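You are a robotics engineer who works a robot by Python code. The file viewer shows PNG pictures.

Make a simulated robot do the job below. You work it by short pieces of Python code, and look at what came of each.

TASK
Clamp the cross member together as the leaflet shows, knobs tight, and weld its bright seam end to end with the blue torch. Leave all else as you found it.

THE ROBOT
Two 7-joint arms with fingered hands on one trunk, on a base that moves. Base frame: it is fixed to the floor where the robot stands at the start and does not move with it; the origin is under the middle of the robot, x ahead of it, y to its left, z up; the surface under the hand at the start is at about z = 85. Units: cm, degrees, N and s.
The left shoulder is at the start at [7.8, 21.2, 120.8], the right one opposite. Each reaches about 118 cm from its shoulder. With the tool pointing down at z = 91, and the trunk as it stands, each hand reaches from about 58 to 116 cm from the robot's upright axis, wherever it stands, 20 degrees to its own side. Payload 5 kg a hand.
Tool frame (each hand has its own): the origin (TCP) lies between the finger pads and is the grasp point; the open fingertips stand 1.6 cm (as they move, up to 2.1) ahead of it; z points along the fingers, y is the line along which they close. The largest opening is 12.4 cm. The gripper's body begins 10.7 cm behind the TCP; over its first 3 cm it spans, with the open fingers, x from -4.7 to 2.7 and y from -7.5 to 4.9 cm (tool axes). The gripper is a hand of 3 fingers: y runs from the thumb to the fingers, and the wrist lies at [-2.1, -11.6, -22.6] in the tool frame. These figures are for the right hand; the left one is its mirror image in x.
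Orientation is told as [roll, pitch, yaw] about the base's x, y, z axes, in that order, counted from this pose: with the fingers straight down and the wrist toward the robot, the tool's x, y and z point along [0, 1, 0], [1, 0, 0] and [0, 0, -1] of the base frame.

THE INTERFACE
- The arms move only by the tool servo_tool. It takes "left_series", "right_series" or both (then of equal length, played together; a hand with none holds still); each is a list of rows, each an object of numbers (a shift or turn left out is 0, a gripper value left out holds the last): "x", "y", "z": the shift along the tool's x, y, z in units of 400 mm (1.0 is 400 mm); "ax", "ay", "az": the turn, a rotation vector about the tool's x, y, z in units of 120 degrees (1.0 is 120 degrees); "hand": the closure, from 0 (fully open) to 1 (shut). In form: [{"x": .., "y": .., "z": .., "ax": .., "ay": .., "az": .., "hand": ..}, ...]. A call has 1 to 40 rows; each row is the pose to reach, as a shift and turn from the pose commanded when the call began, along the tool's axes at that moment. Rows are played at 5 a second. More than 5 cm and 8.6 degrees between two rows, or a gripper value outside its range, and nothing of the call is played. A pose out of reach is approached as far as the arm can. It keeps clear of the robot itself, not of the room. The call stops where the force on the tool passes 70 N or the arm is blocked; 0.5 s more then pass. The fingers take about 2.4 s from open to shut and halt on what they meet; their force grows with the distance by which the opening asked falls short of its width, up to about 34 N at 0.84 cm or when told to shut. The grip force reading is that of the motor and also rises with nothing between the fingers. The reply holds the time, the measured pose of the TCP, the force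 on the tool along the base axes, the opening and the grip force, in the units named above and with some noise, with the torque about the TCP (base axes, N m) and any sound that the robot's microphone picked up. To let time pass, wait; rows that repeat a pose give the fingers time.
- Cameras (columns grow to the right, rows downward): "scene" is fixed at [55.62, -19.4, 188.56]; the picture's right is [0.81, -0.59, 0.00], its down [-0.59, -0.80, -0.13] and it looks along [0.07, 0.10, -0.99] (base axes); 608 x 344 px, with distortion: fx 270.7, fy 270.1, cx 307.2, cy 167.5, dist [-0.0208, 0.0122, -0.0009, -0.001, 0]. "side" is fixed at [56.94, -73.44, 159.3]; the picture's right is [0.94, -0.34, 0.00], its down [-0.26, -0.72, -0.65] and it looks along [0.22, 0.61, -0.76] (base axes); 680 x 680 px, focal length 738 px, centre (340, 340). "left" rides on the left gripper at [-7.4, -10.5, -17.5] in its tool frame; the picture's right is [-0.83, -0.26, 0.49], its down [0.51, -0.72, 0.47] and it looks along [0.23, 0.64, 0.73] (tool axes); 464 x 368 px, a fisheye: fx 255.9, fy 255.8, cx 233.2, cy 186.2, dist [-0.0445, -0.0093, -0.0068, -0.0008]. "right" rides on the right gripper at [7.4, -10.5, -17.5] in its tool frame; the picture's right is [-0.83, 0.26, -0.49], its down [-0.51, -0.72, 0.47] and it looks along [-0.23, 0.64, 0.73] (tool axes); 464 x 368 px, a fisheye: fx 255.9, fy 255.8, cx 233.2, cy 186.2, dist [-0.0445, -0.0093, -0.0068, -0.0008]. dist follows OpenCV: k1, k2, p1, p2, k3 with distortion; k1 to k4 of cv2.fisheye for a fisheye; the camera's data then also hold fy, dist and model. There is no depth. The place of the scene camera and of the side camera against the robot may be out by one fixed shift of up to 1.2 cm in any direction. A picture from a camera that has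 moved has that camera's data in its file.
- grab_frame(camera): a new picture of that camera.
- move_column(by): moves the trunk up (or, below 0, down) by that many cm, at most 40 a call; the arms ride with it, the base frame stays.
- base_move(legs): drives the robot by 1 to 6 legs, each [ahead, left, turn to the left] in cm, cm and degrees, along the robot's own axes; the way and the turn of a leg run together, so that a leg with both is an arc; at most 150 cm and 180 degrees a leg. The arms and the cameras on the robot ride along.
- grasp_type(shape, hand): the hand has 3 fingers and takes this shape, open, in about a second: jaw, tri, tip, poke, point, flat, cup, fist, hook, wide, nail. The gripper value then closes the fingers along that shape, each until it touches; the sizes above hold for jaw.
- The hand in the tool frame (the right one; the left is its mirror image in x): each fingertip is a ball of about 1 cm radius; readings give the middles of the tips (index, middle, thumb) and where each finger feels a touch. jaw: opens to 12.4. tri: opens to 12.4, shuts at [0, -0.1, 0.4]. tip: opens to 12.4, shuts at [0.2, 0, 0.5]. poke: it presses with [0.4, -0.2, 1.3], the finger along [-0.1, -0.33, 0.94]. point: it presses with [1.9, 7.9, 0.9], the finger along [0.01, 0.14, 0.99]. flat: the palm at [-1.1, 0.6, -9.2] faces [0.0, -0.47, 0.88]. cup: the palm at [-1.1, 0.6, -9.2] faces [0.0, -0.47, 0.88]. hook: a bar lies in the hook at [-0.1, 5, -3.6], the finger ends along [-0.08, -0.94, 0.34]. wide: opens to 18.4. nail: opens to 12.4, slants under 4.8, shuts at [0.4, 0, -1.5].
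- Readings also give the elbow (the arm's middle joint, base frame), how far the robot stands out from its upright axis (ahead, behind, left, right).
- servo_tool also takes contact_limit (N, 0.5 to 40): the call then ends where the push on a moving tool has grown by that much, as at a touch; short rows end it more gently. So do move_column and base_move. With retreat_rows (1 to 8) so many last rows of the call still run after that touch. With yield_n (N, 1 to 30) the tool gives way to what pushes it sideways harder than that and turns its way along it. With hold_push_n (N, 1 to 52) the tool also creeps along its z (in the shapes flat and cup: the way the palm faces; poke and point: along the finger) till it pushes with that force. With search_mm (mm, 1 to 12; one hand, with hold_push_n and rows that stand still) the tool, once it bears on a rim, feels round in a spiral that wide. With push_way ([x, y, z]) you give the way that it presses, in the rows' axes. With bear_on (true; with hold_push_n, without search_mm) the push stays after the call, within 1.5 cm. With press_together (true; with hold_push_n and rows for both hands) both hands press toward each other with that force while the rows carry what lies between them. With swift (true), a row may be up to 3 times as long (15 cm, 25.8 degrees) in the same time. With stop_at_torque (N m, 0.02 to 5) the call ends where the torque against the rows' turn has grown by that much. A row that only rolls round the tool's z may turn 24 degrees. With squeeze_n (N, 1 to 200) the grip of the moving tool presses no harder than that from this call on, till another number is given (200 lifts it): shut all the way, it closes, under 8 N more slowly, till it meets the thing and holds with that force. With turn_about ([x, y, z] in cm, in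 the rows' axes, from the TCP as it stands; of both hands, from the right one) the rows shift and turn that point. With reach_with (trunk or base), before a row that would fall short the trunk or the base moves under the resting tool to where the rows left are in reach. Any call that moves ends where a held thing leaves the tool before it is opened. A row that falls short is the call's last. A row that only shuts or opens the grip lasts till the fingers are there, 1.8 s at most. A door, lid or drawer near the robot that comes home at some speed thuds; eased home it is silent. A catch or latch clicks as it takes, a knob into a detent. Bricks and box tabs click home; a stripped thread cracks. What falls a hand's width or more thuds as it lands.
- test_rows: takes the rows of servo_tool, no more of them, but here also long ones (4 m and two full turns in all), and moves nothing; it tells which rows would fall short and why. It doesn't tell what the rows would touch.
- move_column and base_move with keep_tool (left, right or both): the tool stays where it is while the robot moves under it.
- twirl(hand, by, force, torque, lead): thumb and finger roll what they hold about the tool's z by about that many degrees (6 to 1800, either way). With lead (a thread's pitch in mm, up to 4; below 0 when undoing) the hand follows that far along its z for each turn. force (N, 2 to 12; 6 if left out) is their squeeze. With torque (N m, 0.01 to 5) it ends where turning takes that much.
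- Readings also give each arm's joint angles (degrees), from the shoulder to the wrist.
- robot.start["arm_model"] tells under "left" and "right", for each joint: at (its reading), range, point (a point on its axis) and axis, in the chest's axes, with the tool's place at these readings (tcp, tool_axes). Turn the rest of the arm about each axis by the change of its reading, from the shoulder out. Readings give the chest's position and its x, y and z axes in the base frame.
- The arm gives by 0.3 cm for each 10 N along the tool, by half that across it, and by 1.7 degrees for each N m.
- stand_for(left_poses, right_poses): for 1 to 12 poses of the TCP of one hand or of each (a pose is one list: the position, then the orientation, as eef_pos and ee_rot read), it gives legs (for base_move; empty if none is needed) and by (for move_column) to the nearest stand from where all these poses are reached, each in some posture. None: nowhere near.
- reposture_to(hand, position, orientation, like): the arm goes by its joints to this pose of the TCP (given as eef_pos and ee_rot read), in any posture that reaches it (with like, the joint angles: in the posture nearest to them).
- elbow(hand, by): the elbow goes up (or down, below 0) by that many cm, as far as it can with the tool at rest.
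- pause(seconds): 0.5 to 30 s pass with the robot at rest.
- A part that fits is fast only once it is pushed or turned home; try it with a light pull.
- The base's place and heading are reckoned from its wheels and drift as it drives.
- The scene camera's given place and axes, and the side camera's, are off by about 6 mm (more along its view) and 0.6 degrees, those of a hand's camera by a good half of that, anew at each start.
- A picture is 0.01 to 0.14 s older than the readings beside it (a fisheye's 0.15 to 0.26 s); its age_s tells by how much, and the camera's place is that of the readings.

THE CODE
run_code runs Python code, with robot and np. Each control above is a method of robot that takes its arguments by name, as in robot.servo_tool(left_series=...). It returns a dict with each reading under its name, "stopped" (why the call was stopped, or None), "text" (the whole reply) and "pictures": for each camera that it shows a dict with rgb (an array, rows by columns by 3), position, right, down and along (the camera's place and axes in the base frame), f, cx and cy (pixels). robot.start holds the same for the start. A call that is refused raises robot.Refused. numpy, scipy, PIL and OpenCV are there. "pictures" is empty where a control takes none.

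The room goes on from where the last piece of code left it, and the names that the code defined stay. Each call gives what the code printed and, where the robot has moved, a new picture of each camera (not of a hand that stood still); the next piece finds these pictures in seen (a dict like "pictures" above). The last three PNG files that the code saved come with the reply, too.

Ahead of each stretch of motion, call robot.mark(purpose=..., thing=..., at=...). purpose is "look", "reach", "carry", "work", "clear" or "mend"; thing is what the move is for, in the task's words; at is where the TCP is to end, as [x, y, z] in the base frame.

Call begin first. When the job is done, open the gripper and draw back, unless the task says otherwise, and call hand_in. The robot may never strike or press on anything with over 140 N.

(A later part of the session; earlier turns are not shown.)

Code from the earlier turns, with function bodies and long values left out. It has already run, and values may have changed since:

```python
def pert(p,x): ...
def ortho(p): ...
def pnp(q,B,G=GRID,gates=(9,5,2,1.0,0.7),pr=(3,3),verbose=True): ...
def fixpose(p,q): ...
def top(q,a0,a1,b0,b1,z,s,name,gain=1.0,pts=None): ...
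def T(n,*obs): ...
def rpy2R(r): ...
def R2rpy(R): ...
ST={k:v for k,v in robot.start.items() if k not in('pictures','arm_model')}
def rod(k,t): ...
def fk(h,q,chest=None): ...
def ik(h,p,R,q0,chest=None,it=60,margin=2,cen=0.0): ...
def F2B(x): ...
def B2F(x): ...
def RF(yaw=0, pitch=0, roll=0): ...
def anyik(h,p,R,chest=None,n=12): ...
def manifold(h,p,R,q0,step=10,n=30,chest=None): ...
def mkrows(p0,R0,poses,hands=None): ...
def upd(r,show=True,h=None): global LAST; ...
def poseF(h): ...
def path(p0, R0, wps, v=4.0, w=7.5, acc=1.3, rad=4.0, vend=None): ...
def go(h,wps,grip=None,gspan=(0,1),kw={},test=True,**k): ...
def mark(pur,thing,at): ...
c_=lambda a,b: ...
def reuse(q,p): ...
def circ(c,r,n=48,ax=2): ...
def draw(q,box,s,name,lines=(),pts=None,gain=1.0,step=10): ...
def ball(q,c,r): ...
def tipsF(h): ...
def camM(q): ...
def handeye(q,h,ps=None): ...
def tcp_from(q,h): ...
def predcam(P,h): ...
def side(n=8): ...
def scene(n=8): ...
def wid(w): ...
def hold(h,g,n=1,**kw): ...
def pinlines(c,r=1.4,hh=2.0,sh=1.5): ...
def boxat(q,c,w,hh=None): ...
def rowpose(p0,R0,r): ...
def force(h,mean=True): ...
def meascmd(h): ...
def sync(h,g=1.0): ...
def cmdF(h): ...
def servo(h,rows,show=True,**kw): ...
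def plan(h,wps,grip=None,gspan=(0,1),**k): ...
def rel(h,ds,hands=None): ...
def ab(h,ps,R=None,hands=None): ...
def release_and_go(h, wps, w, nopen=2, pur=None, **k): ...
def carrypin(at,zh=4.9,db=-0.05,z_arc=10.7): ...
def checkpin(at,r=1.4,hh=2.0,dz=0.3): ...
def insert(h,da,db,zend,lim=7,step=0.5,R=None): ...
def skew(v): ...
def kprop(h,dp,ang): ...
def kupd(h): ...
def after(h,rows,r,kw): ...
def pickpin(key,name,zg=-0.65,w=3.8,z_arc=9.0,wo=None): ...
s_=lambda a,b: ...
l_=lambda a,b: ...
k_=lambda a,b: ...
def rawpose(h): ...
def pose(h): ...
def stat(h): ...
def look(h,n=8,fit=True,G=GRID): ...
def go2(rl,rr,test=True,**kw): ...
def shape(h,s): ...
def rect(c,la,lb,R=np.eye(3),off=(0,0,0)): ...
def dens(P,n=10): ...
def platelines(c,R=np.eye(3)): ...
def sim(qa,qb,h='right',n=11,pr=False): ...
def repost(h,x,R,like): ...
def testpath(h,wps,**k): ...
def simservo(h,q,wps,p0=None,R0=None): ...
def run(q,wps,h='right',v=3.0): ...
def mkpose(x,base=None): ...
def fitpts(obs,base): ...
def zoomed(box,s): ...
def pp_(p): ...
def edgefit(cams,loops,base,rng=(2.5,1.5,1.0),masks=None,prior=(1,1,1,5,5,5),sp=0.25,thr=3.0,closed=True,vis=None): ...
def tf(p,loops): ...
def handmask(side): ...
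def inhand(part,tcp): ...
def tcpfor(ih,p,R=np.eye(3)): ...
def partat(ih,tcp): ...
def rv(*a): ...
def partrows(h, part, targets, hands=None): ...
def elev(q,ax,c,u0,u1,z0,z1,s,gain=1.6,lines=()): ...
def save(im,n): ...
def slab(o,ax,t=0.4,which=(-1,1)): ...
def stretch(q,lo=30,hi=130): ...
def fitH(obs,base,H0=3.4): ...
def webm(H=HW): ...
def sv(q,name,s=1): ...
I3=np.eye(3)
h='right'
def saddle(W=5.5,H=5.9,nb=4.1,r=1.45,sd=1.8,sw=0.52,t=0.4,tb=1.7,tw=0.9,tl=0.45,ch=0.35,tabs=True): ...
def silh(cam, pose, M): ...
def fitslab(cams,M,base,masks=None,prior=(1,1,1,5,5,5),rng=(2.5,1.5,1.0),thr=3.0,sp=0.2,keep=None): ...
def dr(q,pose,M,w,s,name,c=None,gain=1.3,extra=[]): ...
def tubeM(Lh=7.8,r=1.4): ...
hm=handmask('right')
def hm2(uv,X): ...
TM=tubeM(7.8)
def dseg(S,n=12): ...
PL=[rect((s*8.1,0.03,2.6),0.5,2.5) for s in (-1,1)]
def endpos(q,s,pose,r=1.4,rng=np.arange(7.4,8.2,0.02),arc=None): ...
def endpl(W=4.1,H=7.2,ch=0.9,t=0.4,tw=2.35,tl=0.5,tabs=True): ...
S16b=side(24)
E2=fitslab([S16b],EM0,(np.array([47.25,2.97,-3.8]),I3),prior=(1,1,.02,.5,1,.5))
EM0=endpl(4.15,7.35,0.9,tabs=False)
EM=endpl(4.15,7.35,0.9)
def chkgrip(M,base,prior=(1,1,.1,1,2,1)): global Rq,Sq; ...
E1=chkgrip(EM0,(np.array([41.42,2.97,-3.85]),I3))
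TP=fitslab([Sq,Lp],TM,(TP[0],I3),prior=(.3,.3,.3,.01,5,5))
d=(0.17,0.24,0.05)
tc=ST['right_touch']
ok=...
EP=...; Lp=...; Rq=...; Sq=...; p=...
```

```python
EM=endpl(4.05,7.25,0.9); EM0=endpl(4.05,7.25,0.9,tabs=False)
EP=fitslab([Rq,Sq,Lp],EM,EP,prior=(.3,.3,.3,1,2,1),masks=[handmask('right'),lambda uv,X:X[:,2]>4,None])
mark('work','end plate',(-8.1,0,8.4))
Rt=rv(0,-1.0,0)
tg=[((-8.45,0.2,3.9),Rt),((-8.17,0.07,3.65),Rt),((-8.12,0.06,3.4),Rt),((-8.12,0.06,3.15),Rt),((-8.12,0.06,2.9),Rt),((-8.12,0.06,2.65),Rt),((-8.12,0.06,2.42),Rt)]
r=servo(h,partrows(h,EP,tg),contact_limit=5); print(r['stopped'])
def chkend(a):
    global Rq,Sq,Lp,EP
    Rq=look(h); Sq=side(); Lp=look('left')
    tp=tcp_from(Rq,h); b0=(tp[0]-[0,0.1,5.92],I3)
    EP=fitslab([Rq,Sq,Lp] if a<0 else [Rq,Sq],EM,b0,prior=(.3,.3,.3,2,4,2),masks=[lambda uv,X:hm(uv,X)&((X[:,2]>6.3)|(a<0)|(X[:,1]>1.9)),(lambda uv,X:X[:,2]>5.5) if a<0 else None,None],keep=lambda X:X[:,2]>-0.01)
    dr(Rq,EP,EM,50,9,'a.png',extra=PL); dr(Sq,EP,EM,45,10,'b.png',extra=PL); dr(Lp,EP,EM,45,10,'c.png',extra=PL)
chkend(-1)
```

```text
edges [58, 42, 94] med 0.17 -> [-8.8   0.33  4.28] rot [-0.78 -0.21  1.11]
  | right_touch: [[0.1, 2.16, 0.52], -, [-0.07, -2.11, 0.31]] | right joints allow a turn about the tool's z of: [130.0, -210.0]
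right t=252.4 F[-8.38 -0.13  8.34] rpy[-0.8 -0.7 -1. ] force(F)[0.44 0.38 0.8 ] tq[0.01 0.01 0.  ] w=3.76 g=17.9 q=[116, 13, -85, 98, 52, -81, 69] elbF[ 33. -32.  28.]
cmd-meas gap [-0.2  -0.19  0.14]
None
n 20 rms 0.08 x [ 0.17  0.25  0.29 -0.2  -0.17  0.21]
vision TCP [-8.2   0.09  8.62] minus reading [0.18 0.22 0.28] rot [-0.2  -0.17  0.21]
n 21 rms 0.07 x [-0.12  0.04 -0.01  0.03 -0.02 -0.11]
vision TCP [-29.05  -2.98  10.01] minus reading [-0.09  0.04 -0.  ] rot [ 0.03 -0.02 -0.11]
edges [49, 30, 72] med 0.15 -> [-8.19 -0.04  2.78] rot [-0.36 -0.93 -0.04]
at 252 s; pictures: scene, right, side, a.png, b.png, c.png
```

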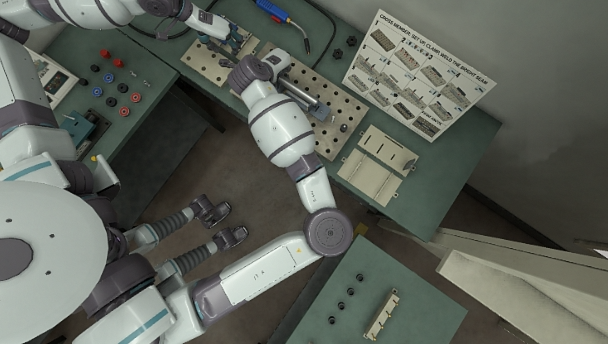

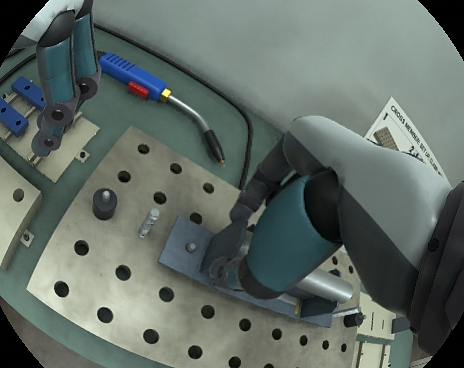

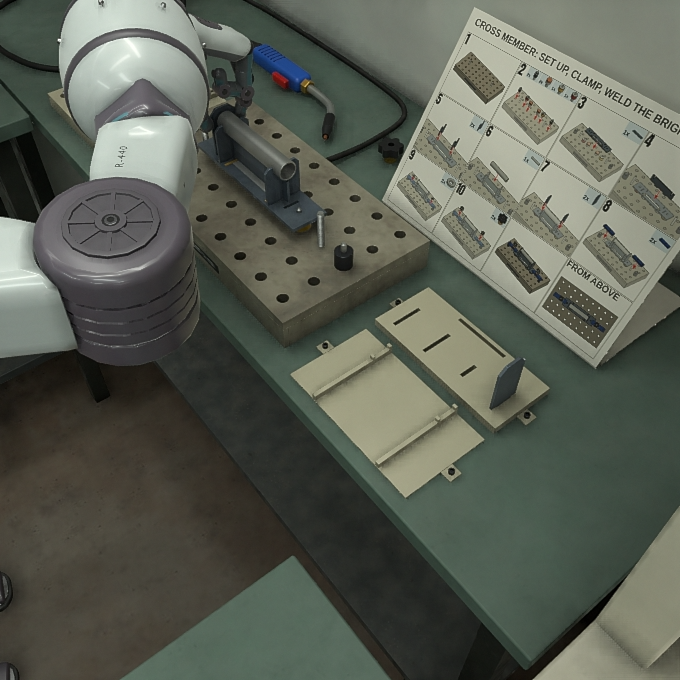

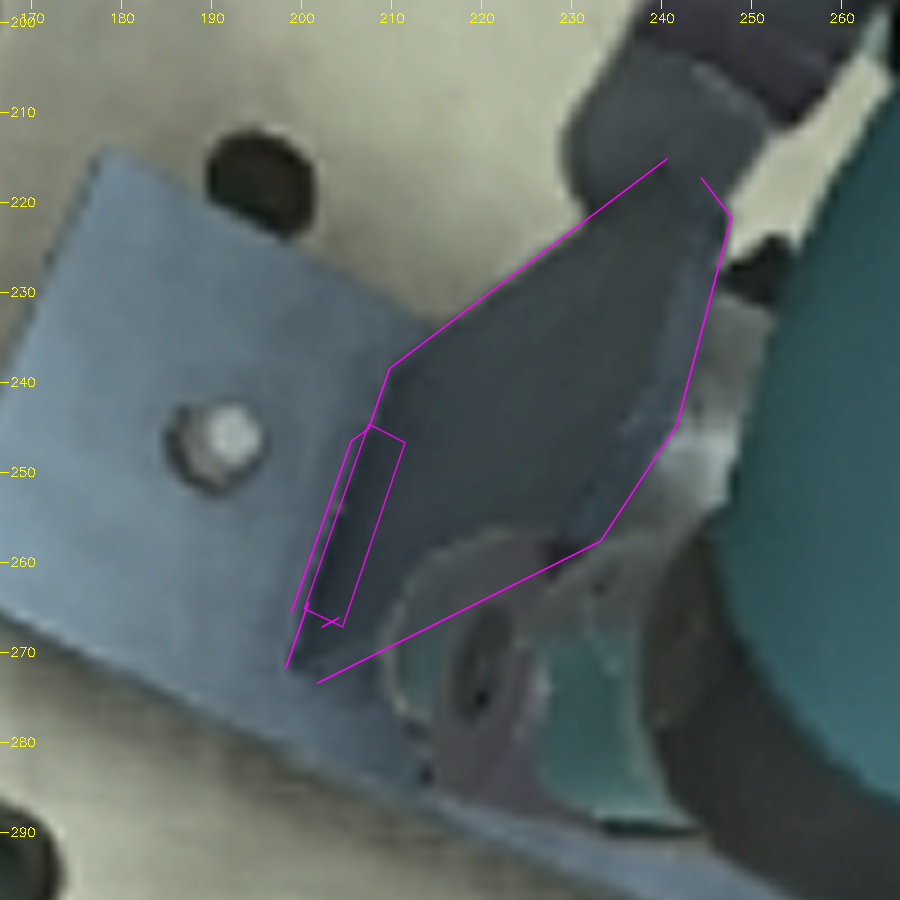

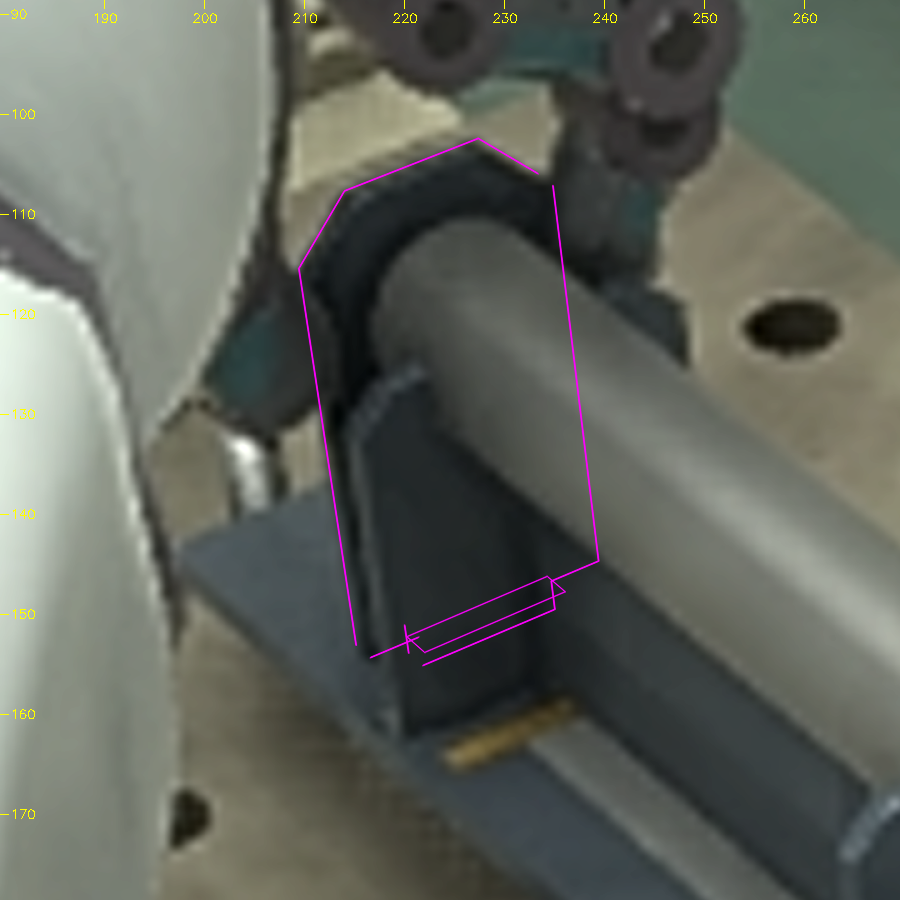

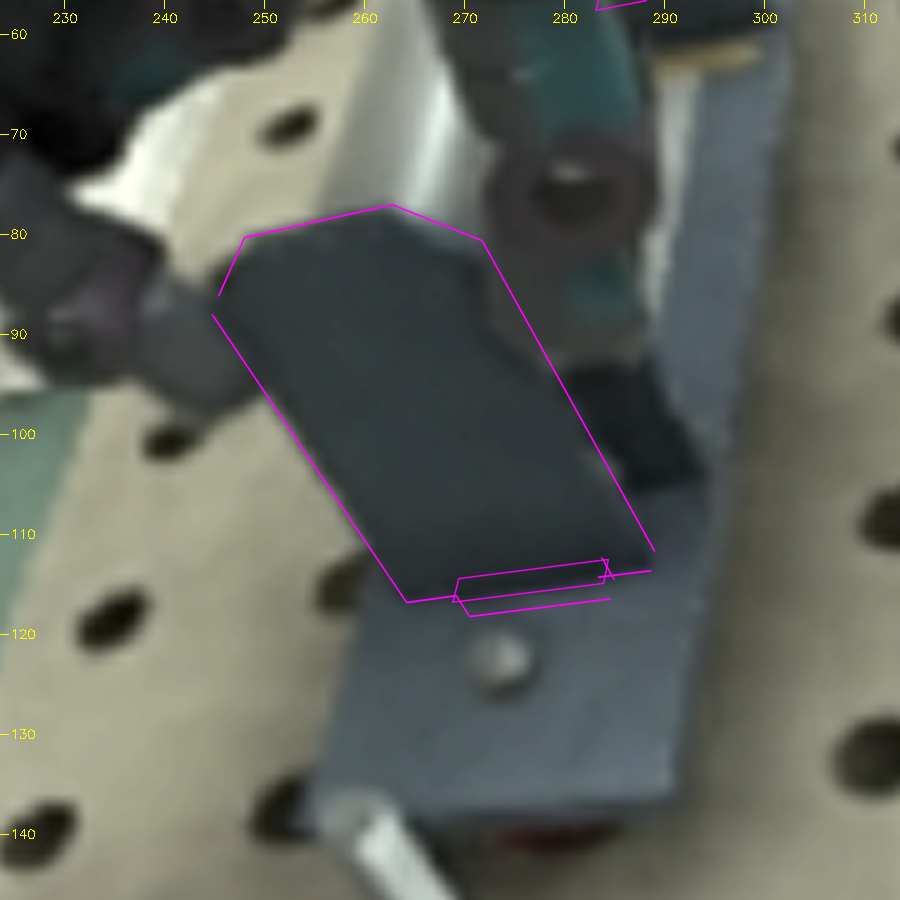

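```python
L2=look('left',24); R2=look(h,24)
draw(stretch(L2,35,130),boxat(L2,(-8.2,0,3),25),18,'a.png'); draw(stretch(R2,40,140),boxat(R2,(-8.2,0,3),28),16,'b.png');
```

```text
n 21 rms 0.07 x [-0.12  0.04 -0.01  0.03 -0.02 -0.11]
vision TCP [-29.05  -2.98  10.01] minus reading [-0.09  0.04 -0.  ] rot [ 0.03 -0.02 -0.11]
n 20 rms 0.08 x [ 0.17  0.25  0.29 -0.2  -0.17  0.21]
vision TCP [-8.2   0.09  8.62] minus reading [0.18 0.22 0.28] rot [-0.2  -0.17  0.21]
at 252 s; pictures: a.png, b.png
```

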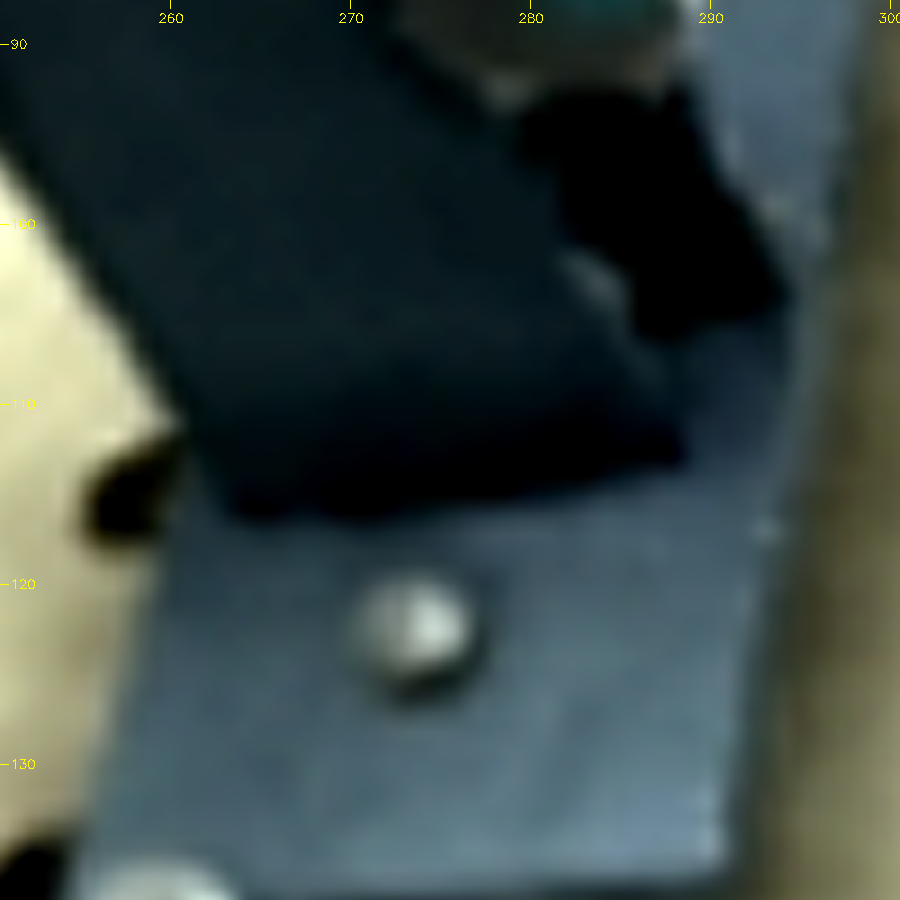

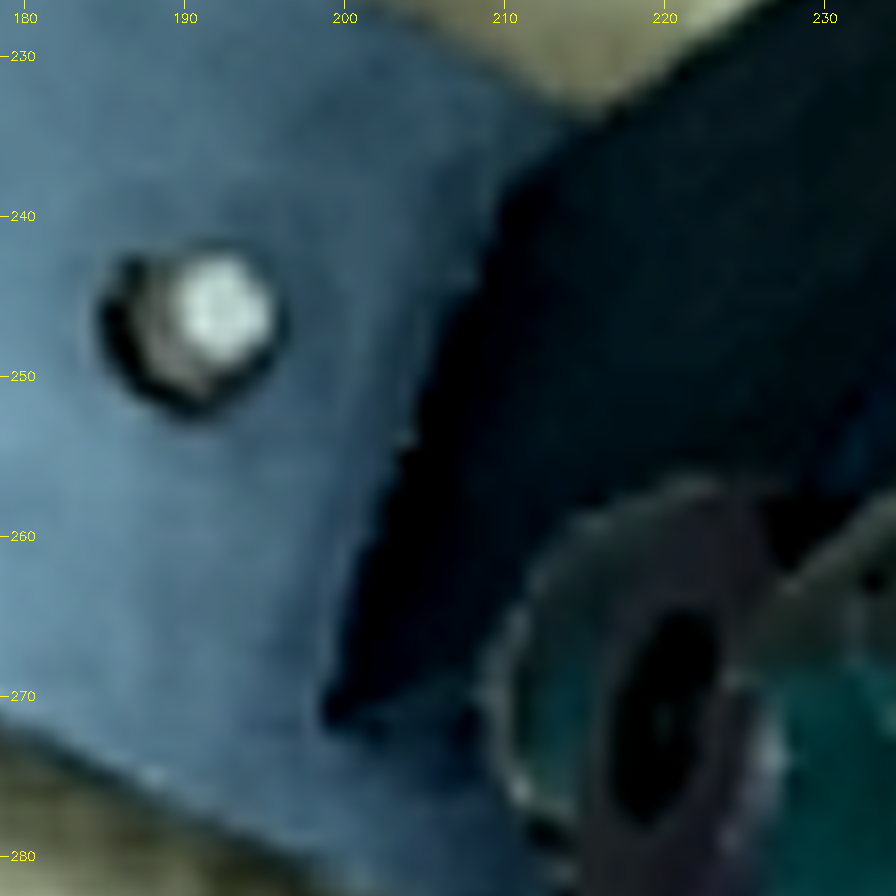

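```python
r=servo(h,rel(h,[(0.05,0.02,-0.15)]),contact_limit=4)
mark('clear','end plate',(-8.1,0,14))
hold(h,wid(5.9),2)
mark('reach','end plate',(47.2,2.9,2.15))
p=cmdF(h)
r=go(h,[((p[0],p[1],14.0),RF(0)),((42,2.6,13.5),RF(0)),((47.25,3.05,7.5),RF(0)),((47.25,3.05,2.3),RF(0))],rad=3.0,acc=1.1)
E2=chkgrip(EM0,(np.array([47.22,2.97,-3.85]),I3))
Lp=look('left'); EP=fitslab([Sq,Lp],EM0,(np.array([-8.1,0.03,2.65]),I3),prior=(.3,.3,.3,2,4,1),masks=[lambda uv,X:X[:,2]>5.5,None]); TP=fitslab([Sq],TM,(np.array([0,0.09,8.0]),I3),prior=(.3,.01,.01,.01,.1,.1)); draw(Sq,boxat(Sq,(0,0,6),60),8,'c.png',lines=tf(TP,TM(Sq,TP))+tf(EP,silh(Sq,EP,EM0)));
```

```text
| right_touch: [[0.13, 2.11, 0.61], -, [-0.06, -2.1, 0.31]] | right joints allow a turn about the tool's z of: [130.0, -210.0]
right t=252.9 F[-8.29 -0.06  8.52] rpy[-0.8 -0.7 -1. ] force(F)[-0.24  1.55  2.5 ] tq[ 0.01  0.01 -0.04] w=3.77 g=18.5 q=[116, 13, -85, 98, 52, -81, 69] elbF[ 33. -32.  28.]
  | left_mean force: [-0.05, 0.12, 0.09] | right_mean force: [0.57, 0.09, 1.04] | right joints allow a turn about the tool's z of: [130.0, -210.0]
right t=254.5 F[-8.21 -0.03  8.28] rpy[-0.8 -0.6 -1. ] force(F)[0.09 0.57 1.04] tq[ 0.   -0.03  0.02] w=5.97 g=0.0 q=[116, 13, -85, 98, 52, -81, 69] elbF[ 33. -32.  28.]
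  | right joints allow a turn about the tool's z of: [150.0, -80.0]
right t=259.0 F[47.4   2.89  2.5 ] rpy[-0.1 -0.2 -0.2] force(F)[-0.33  1.58 -0.8 ] tq[-0.   -0.01 -0.03] w=5.97 g=0.0 q=[108, 48, -78, 76, 74, -55, 12] elbF[ 53. -52.  24.]
n 5 rms 0.07 x [ 0.    0.03  0.49 -0.11 -0.01  0.28]
vision TCP [47.36  2.92  2.97] minus reading [-0.04  0.03  0.47] rot [-0.11 -0.01  0.28]
edges [69, 97] med 0.17 -> [47.2   3.01 -3.74] rot [-0.37  0.06  0.27]
edges [77] med 0.11 -> [47.13  2.89 -3.85] rot [-2.43  1.19  0.08]
[[47.35  6.84  2.47]
 [48.64  2.42  8.67]
 [47.39 -1.18  2.65]]
n 24 rms 0.08 x [-0.13 -0.01  0.01  0.08 -0.03 -0.1 ]
vision TCP [-29.05  -3.    10.04] minus reading [-0.11  0.01  0.03] rot [ 0.08 -0.03 -0.1 ]
edges [26, 88] med 0.15 -> [-7.96  0.06  2.46] rot [ 0.36 -0.87  3.2 ]
edges [167] med 0.1 -> [-0.09  0.08  8.  ] rot [-0.   -0.23  0.04]
at 259 s; pictures: scene, right, side, a.png, b.png, c.png
```

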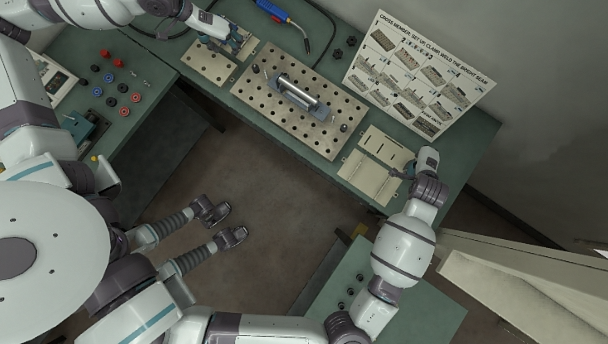

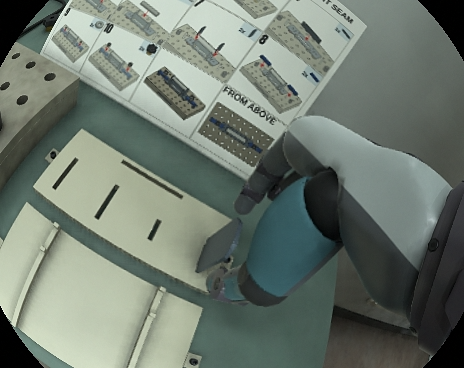

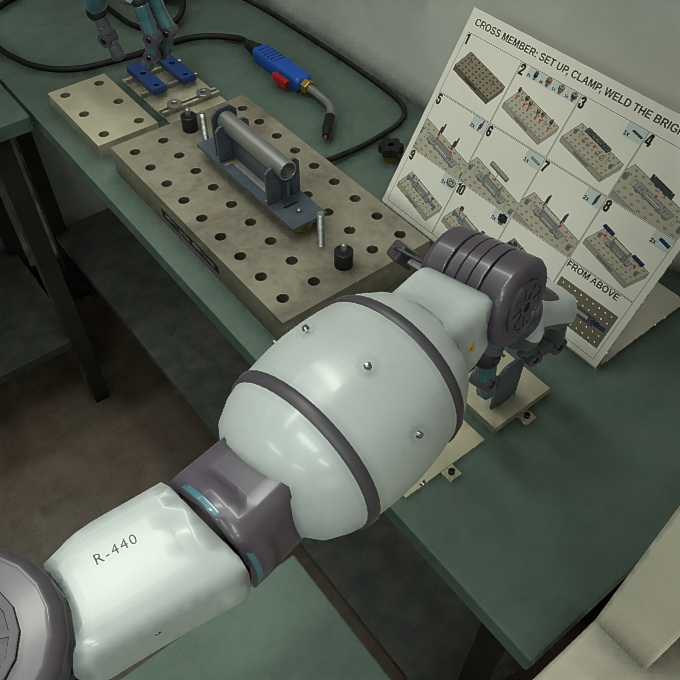

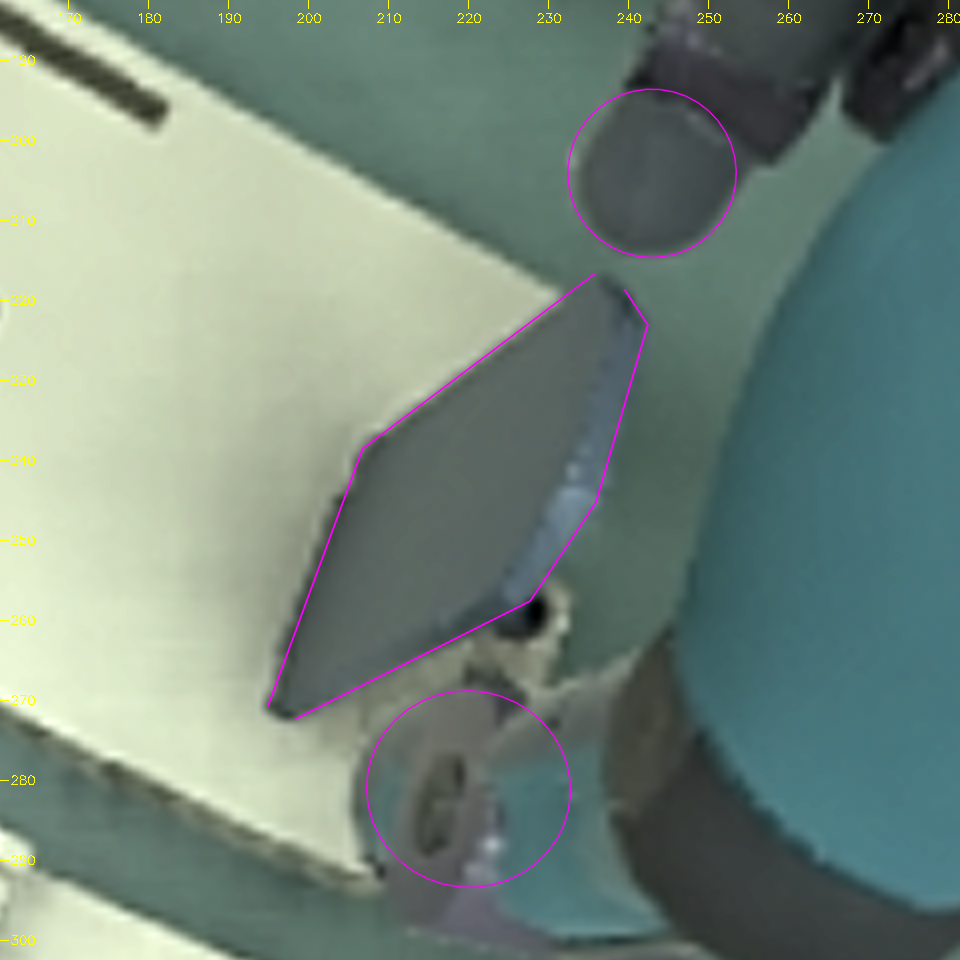

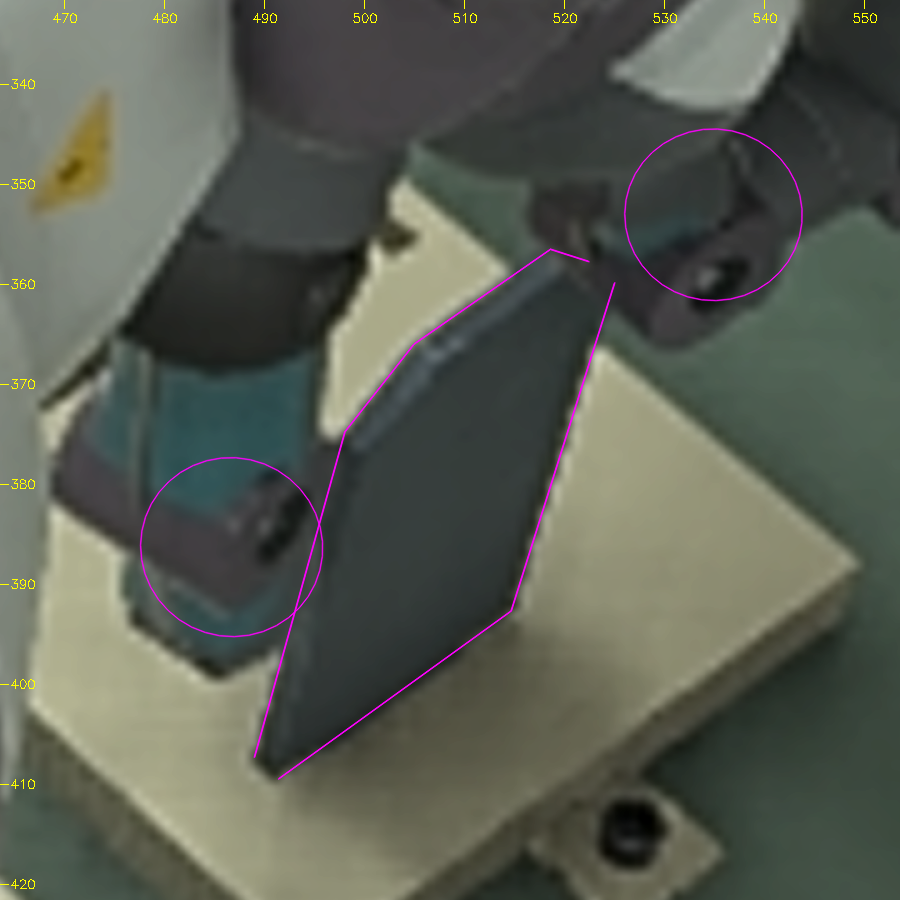

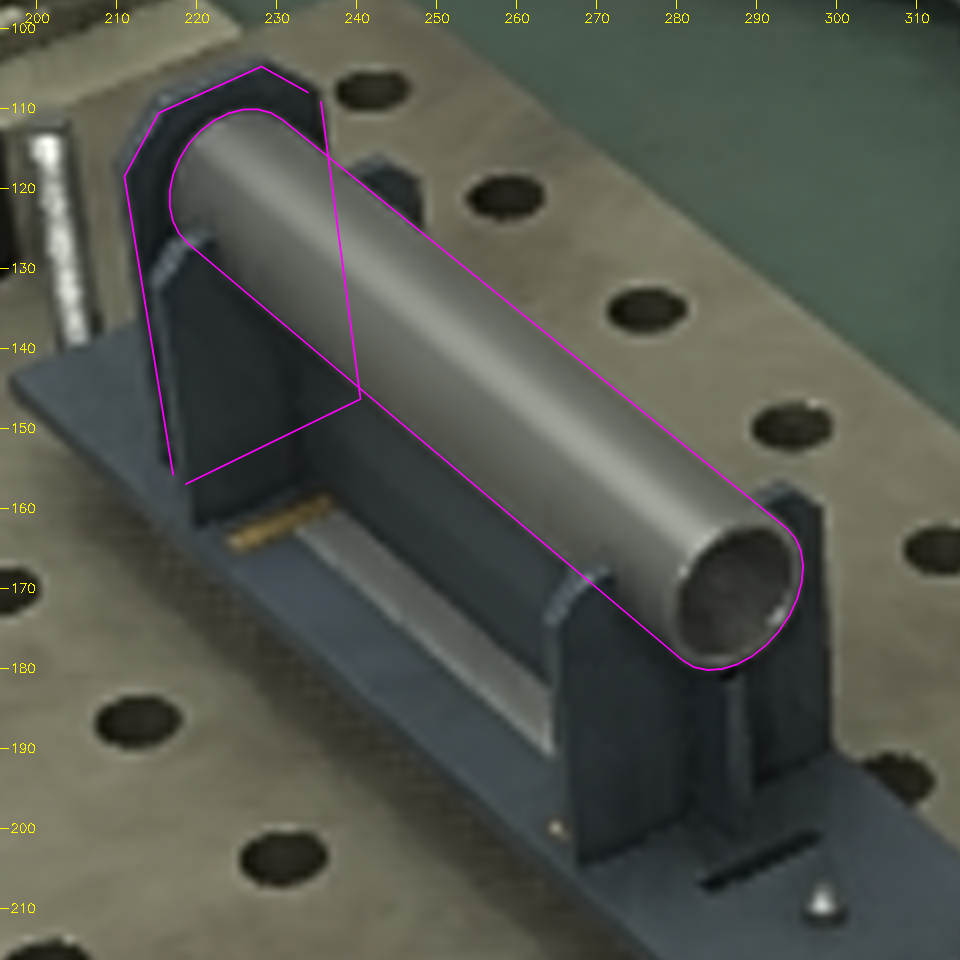

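```python
d=(-0.18,0.07,-0.75)
r=servo(h,rel(h,[(-0.12,0.05,-0.5),d,d,d,d],[wid(5.5),wid(4.7),wid(3.7),1.0,1.0]),squeeze_n=18)
tc=ST['right_touch']; ok=tc[0] is not None and tc[2] is not None and abs(tc[0][0])<0.25 and abs(tc[2][0])<0.25 and ST['right_gripper_width']>3.5
print(ok,ST['right_fingertips'])
if ok:
    p=cmdF(h); mark('carry','end plate',(8.1,0,8.4))
    r=servo(h,rel(h,[(0,0,0.4),(0,0,1.1)]),contact_limit=10); print(r['stopped'])
    if not r['stopped']:
        r=go(h,[((p[0],p[1],14.0),RF(0)),((9.8,-0.2,14.0),RF(0)),((9.0,-0.2,10.3),RF(0))],rad=3.0,acc=1.0)
        chkend(1)
```

```text
| left_mean force: [-0.09, 0.21, 0.27] | right_mean force: [0.25, 0.02, 0.34] | right_touch: [[0.11, 2.13, 0.52], -, [0.04, -2.08, 0.28]] | right joints allow a turn about the tool's z of: [150.0, -80.0]
right t=261.3 F[46.93  2.88  1.73] rpy[-0.1 -0.2 -0.2] force(F)[0.06 0.24 0.34] tq[ 0.03 -0.04  0.  ] w=3.54 g=18.0 q=[108, 48, -78, 76, 74, -55, 12] elbF[ 53. -53.  23.]
True [[0.09, 2.66, 0.55], [-1.17, -0.35, -6.92], [0.02, -2.92, 0.28]]
  | right_touch: [[0.05, 2.03, 0.5], -, [0.03, -2.14, 0.27]] | right joints allow a turn about the tool's z of: [150.0, -80.0]
right t=262.2 F[47.17  2.84  2.89] rpy[-0.1 -0.2 -0.2] force(F)[ 0.45 -0.88 -1.1 ] tq[ 0.04  0.01 -0.02] w=3.57 g=17.5 q=[108, 48, -77, 76, 74, -56, 12] elbF[ 53. -53.  24.]
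None
  | right_touch: [[0.12, 2.09, 0.45], -, [0.09, -2.11, 0.33]] | right joints allow a turn about the tool's z of: [150.0, -200.0]
right t=266.1 F[ 9.16 -0.23 10.2 ] rpy[ 0.1 -0.1  0.1] force(F)[-0.82  0.06 -0.8 ] tq[ 0.04 -0.01  0.02] w=3.57 g=18.3 q=[116, 30, -82, 102, 58, -75, 56] elbF[ 45. -40.  28.]
n 23 rms 0.08 x [ 0.11  0.23  0.15 -0.2  -0.22  0.16]
vision TCP [ 9.31 -0.05 10.34] minus reading [0.15 0.19 0.14] rot [-0.2  -0.22  0.16]
n 24 rms 0.08 x [-0.1   0.01 -0.02  0.06 -0.04 -0.11]
vision TCP [-29.04  -2.98   9.99] minus reading [-0.06  0.02 -0.01] rot [ 0.06 -0.04 -0.11]
edges [25, 77] med 0.16 -> [ 9.26 -0.24  4.87] rot [-0.92  0.25  0.07]
at 266 s; pictures: scene, right, side, a.png, b.png, c.png
```

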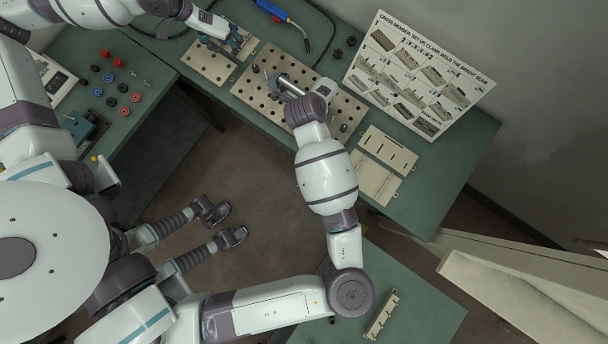

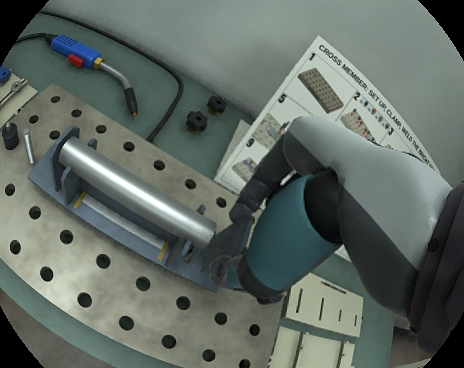

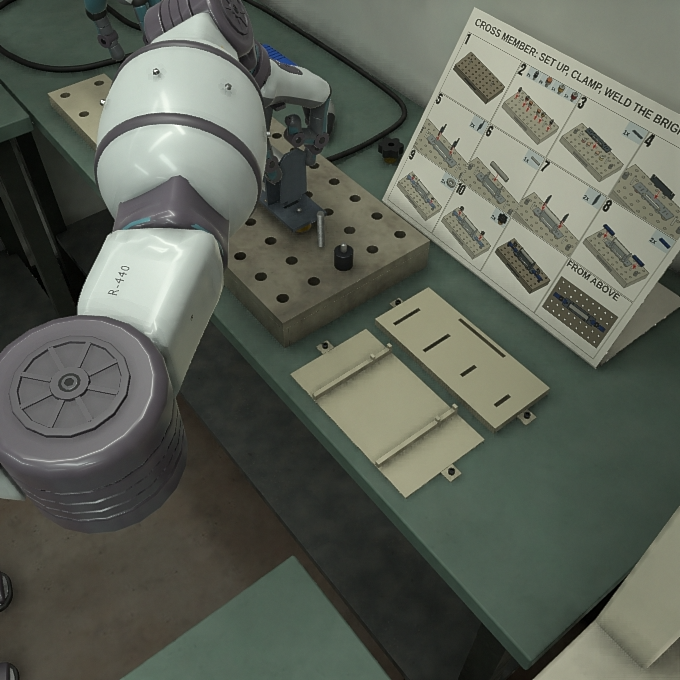

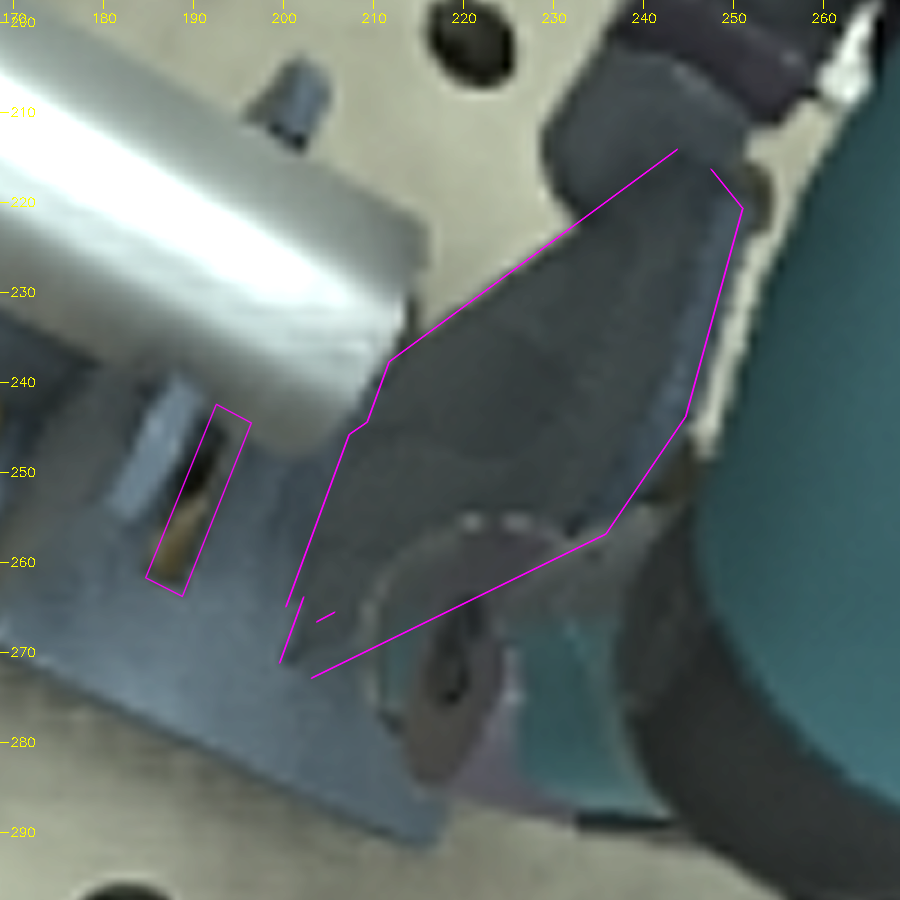

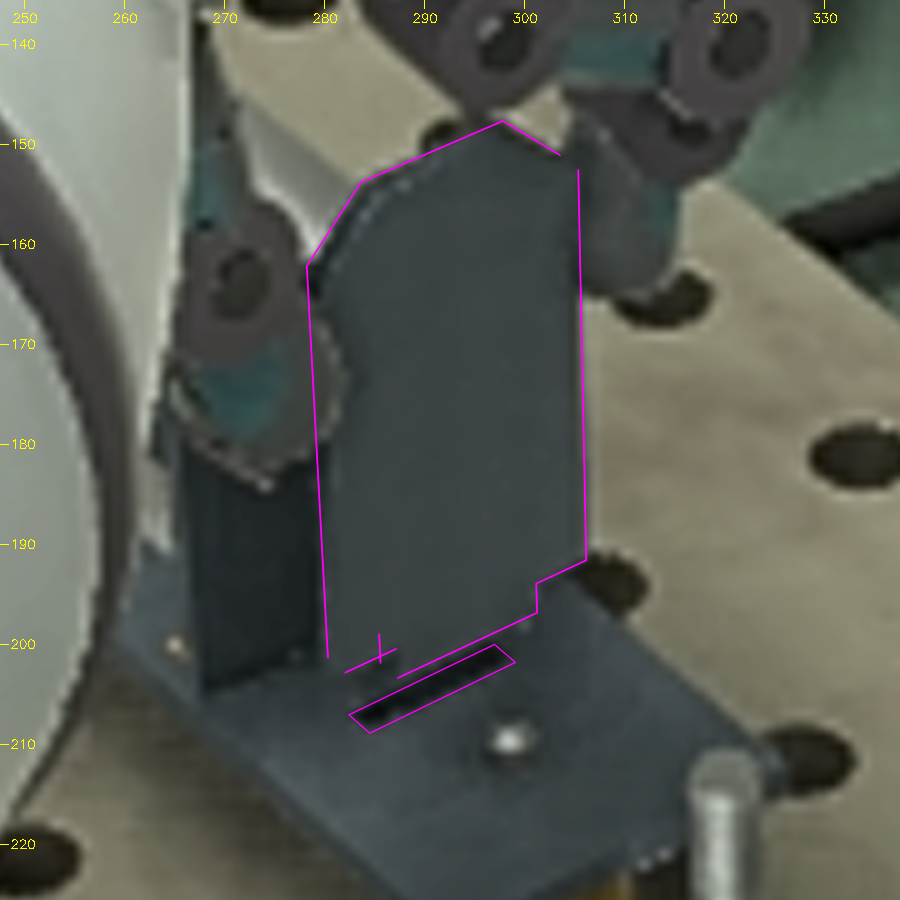

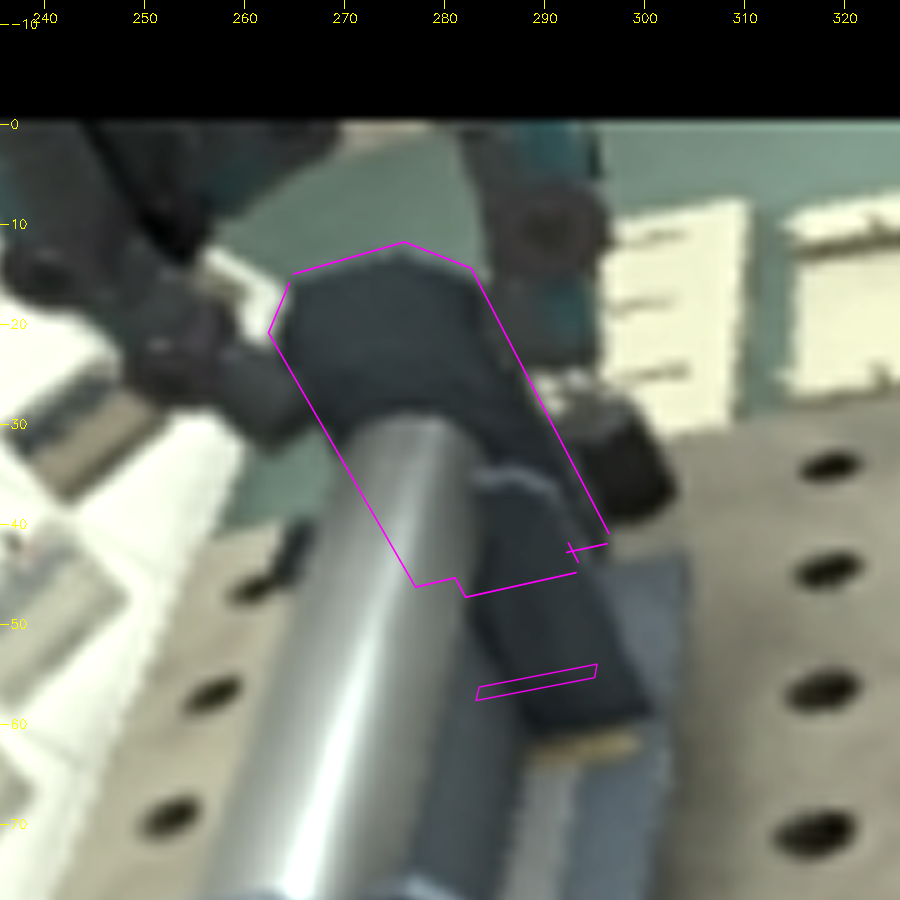

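```python
EP=fitslab([Rq,Sq,Lp],EM,EP,prior=(.3,.3,.3,1,2,1),masks=[lambda uv,X:hm(uv,X)&(X[:,1]>-1.9),lambda uv,X:(X[:,1]>-1.9)|(X[:,2]<3),lambda uv,X:X[:,2]>4])
mark('work','end plate',(8.1,0,8.1))
Rt=rv(0,1.0,0)
tg=[((8.7,-0.05,4.3),Rt),((8.25,0.05,3.9),Rt),((8.08,0.07,3.55),Rt),((8.08,0.07,3.25),Rt),((8.08,0.07,2.95),Rt),((8.08,0.07,2.65),Rt),((8.08,0.07,2.38),Rt)]
r=servo(h,partrows(h,EP,tg),contact_limit=5); print(r['stopped'])
def chkend(a,off):
    global Rq,Sq,Lp,EP
    Rq=look(h); Sq=side(); Lp=look('left')
    tp=tcp_from(Rq,h); b0=(tp[0]-off,I3)
    EP=fitslab([Rq,Sq,Lp],EM,b0,prior=(.3,.3,.3,1,3,1),masks=[lambda uv,X:hm(uv,X)&(X[:,1]>-1.9)&(X[:,2]>5),lambda uv,X:(X[:,1]>-1.9)|(X[:,2]<3),lambda uv,X:X[:,2]>6],keep=lambda X:X[:,2]>-0.01)
    dr(Rq,EP,EM,50,9,'a.png',extra=PL); dr(Sq,EP,EM,45,10,'b.png',extra=PL); draw(stretch(Sq,25,100),boxat(Sq,(8.1,0,3.5),25),18,'c.png')
chkend(1,np.array([0.05,0.15,5.5]))
```

```text
edges [35, 80, 38] med 0.2 -> [ 9.27 -0.25  4.74] rot [-1.36 -1.   -1.32]
STOPPED: stopped in row 7 (right hand): the force on the tool changed by as much as was asked; the commanded pose now lies on the row's line, as far along as the tool got
  | right_touch: [[0.08, 2.06, 0.42], -, [0.1, -2.11, 0.37]] | right joints allow a turn about the tool's z of: [130.0, -200.0] | stopped in row 7 (right hand): the force on the tool changed by as much as was asked; the commanded pose now lies on the row's line, as far along as the tool got
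right t=268.0 F[7.89 0.01 8.64] rpy[ 2.  -1.4  1.4] force(F)[-0.2   0.69  1.5 ] tq[ 0.03 -0.04  0.  ] w=3.53 g=18.0 q=[114, 31, -82, 103, 56, -71, 56] elbF[ 45. -41.  27.]
stopped in row 7 (right hand): the force on the tool changed by as much as was asked; the commanded pose now lies on the row's line, as far along as the tool got
n 20 rms 0.08 x [ 0.14  0.13  0.01 -0.13 -0.27  0.19]
vision TCP [8.08 0.13 8.66] minus reading [0.19 0.12 0.02] rot [-0.13 -0.27  0.19]
n 24 rms 0.07 x [-0.12  0.03 -0.04  0.06 -0.03 -0.11]
vision TCP [-29.05  -2.99   9.99] minus reading [-0.08  0.04 -0.02] rot [ 0.06 -0.03 -0.11]
edges [4, 71, 27] med 0.11 -> [7.83 0.1  3.19] rot [-0.32  2.4  -0.86]
at 268 s; pictures: scene, right, side, a.png, b.png, c.png
```

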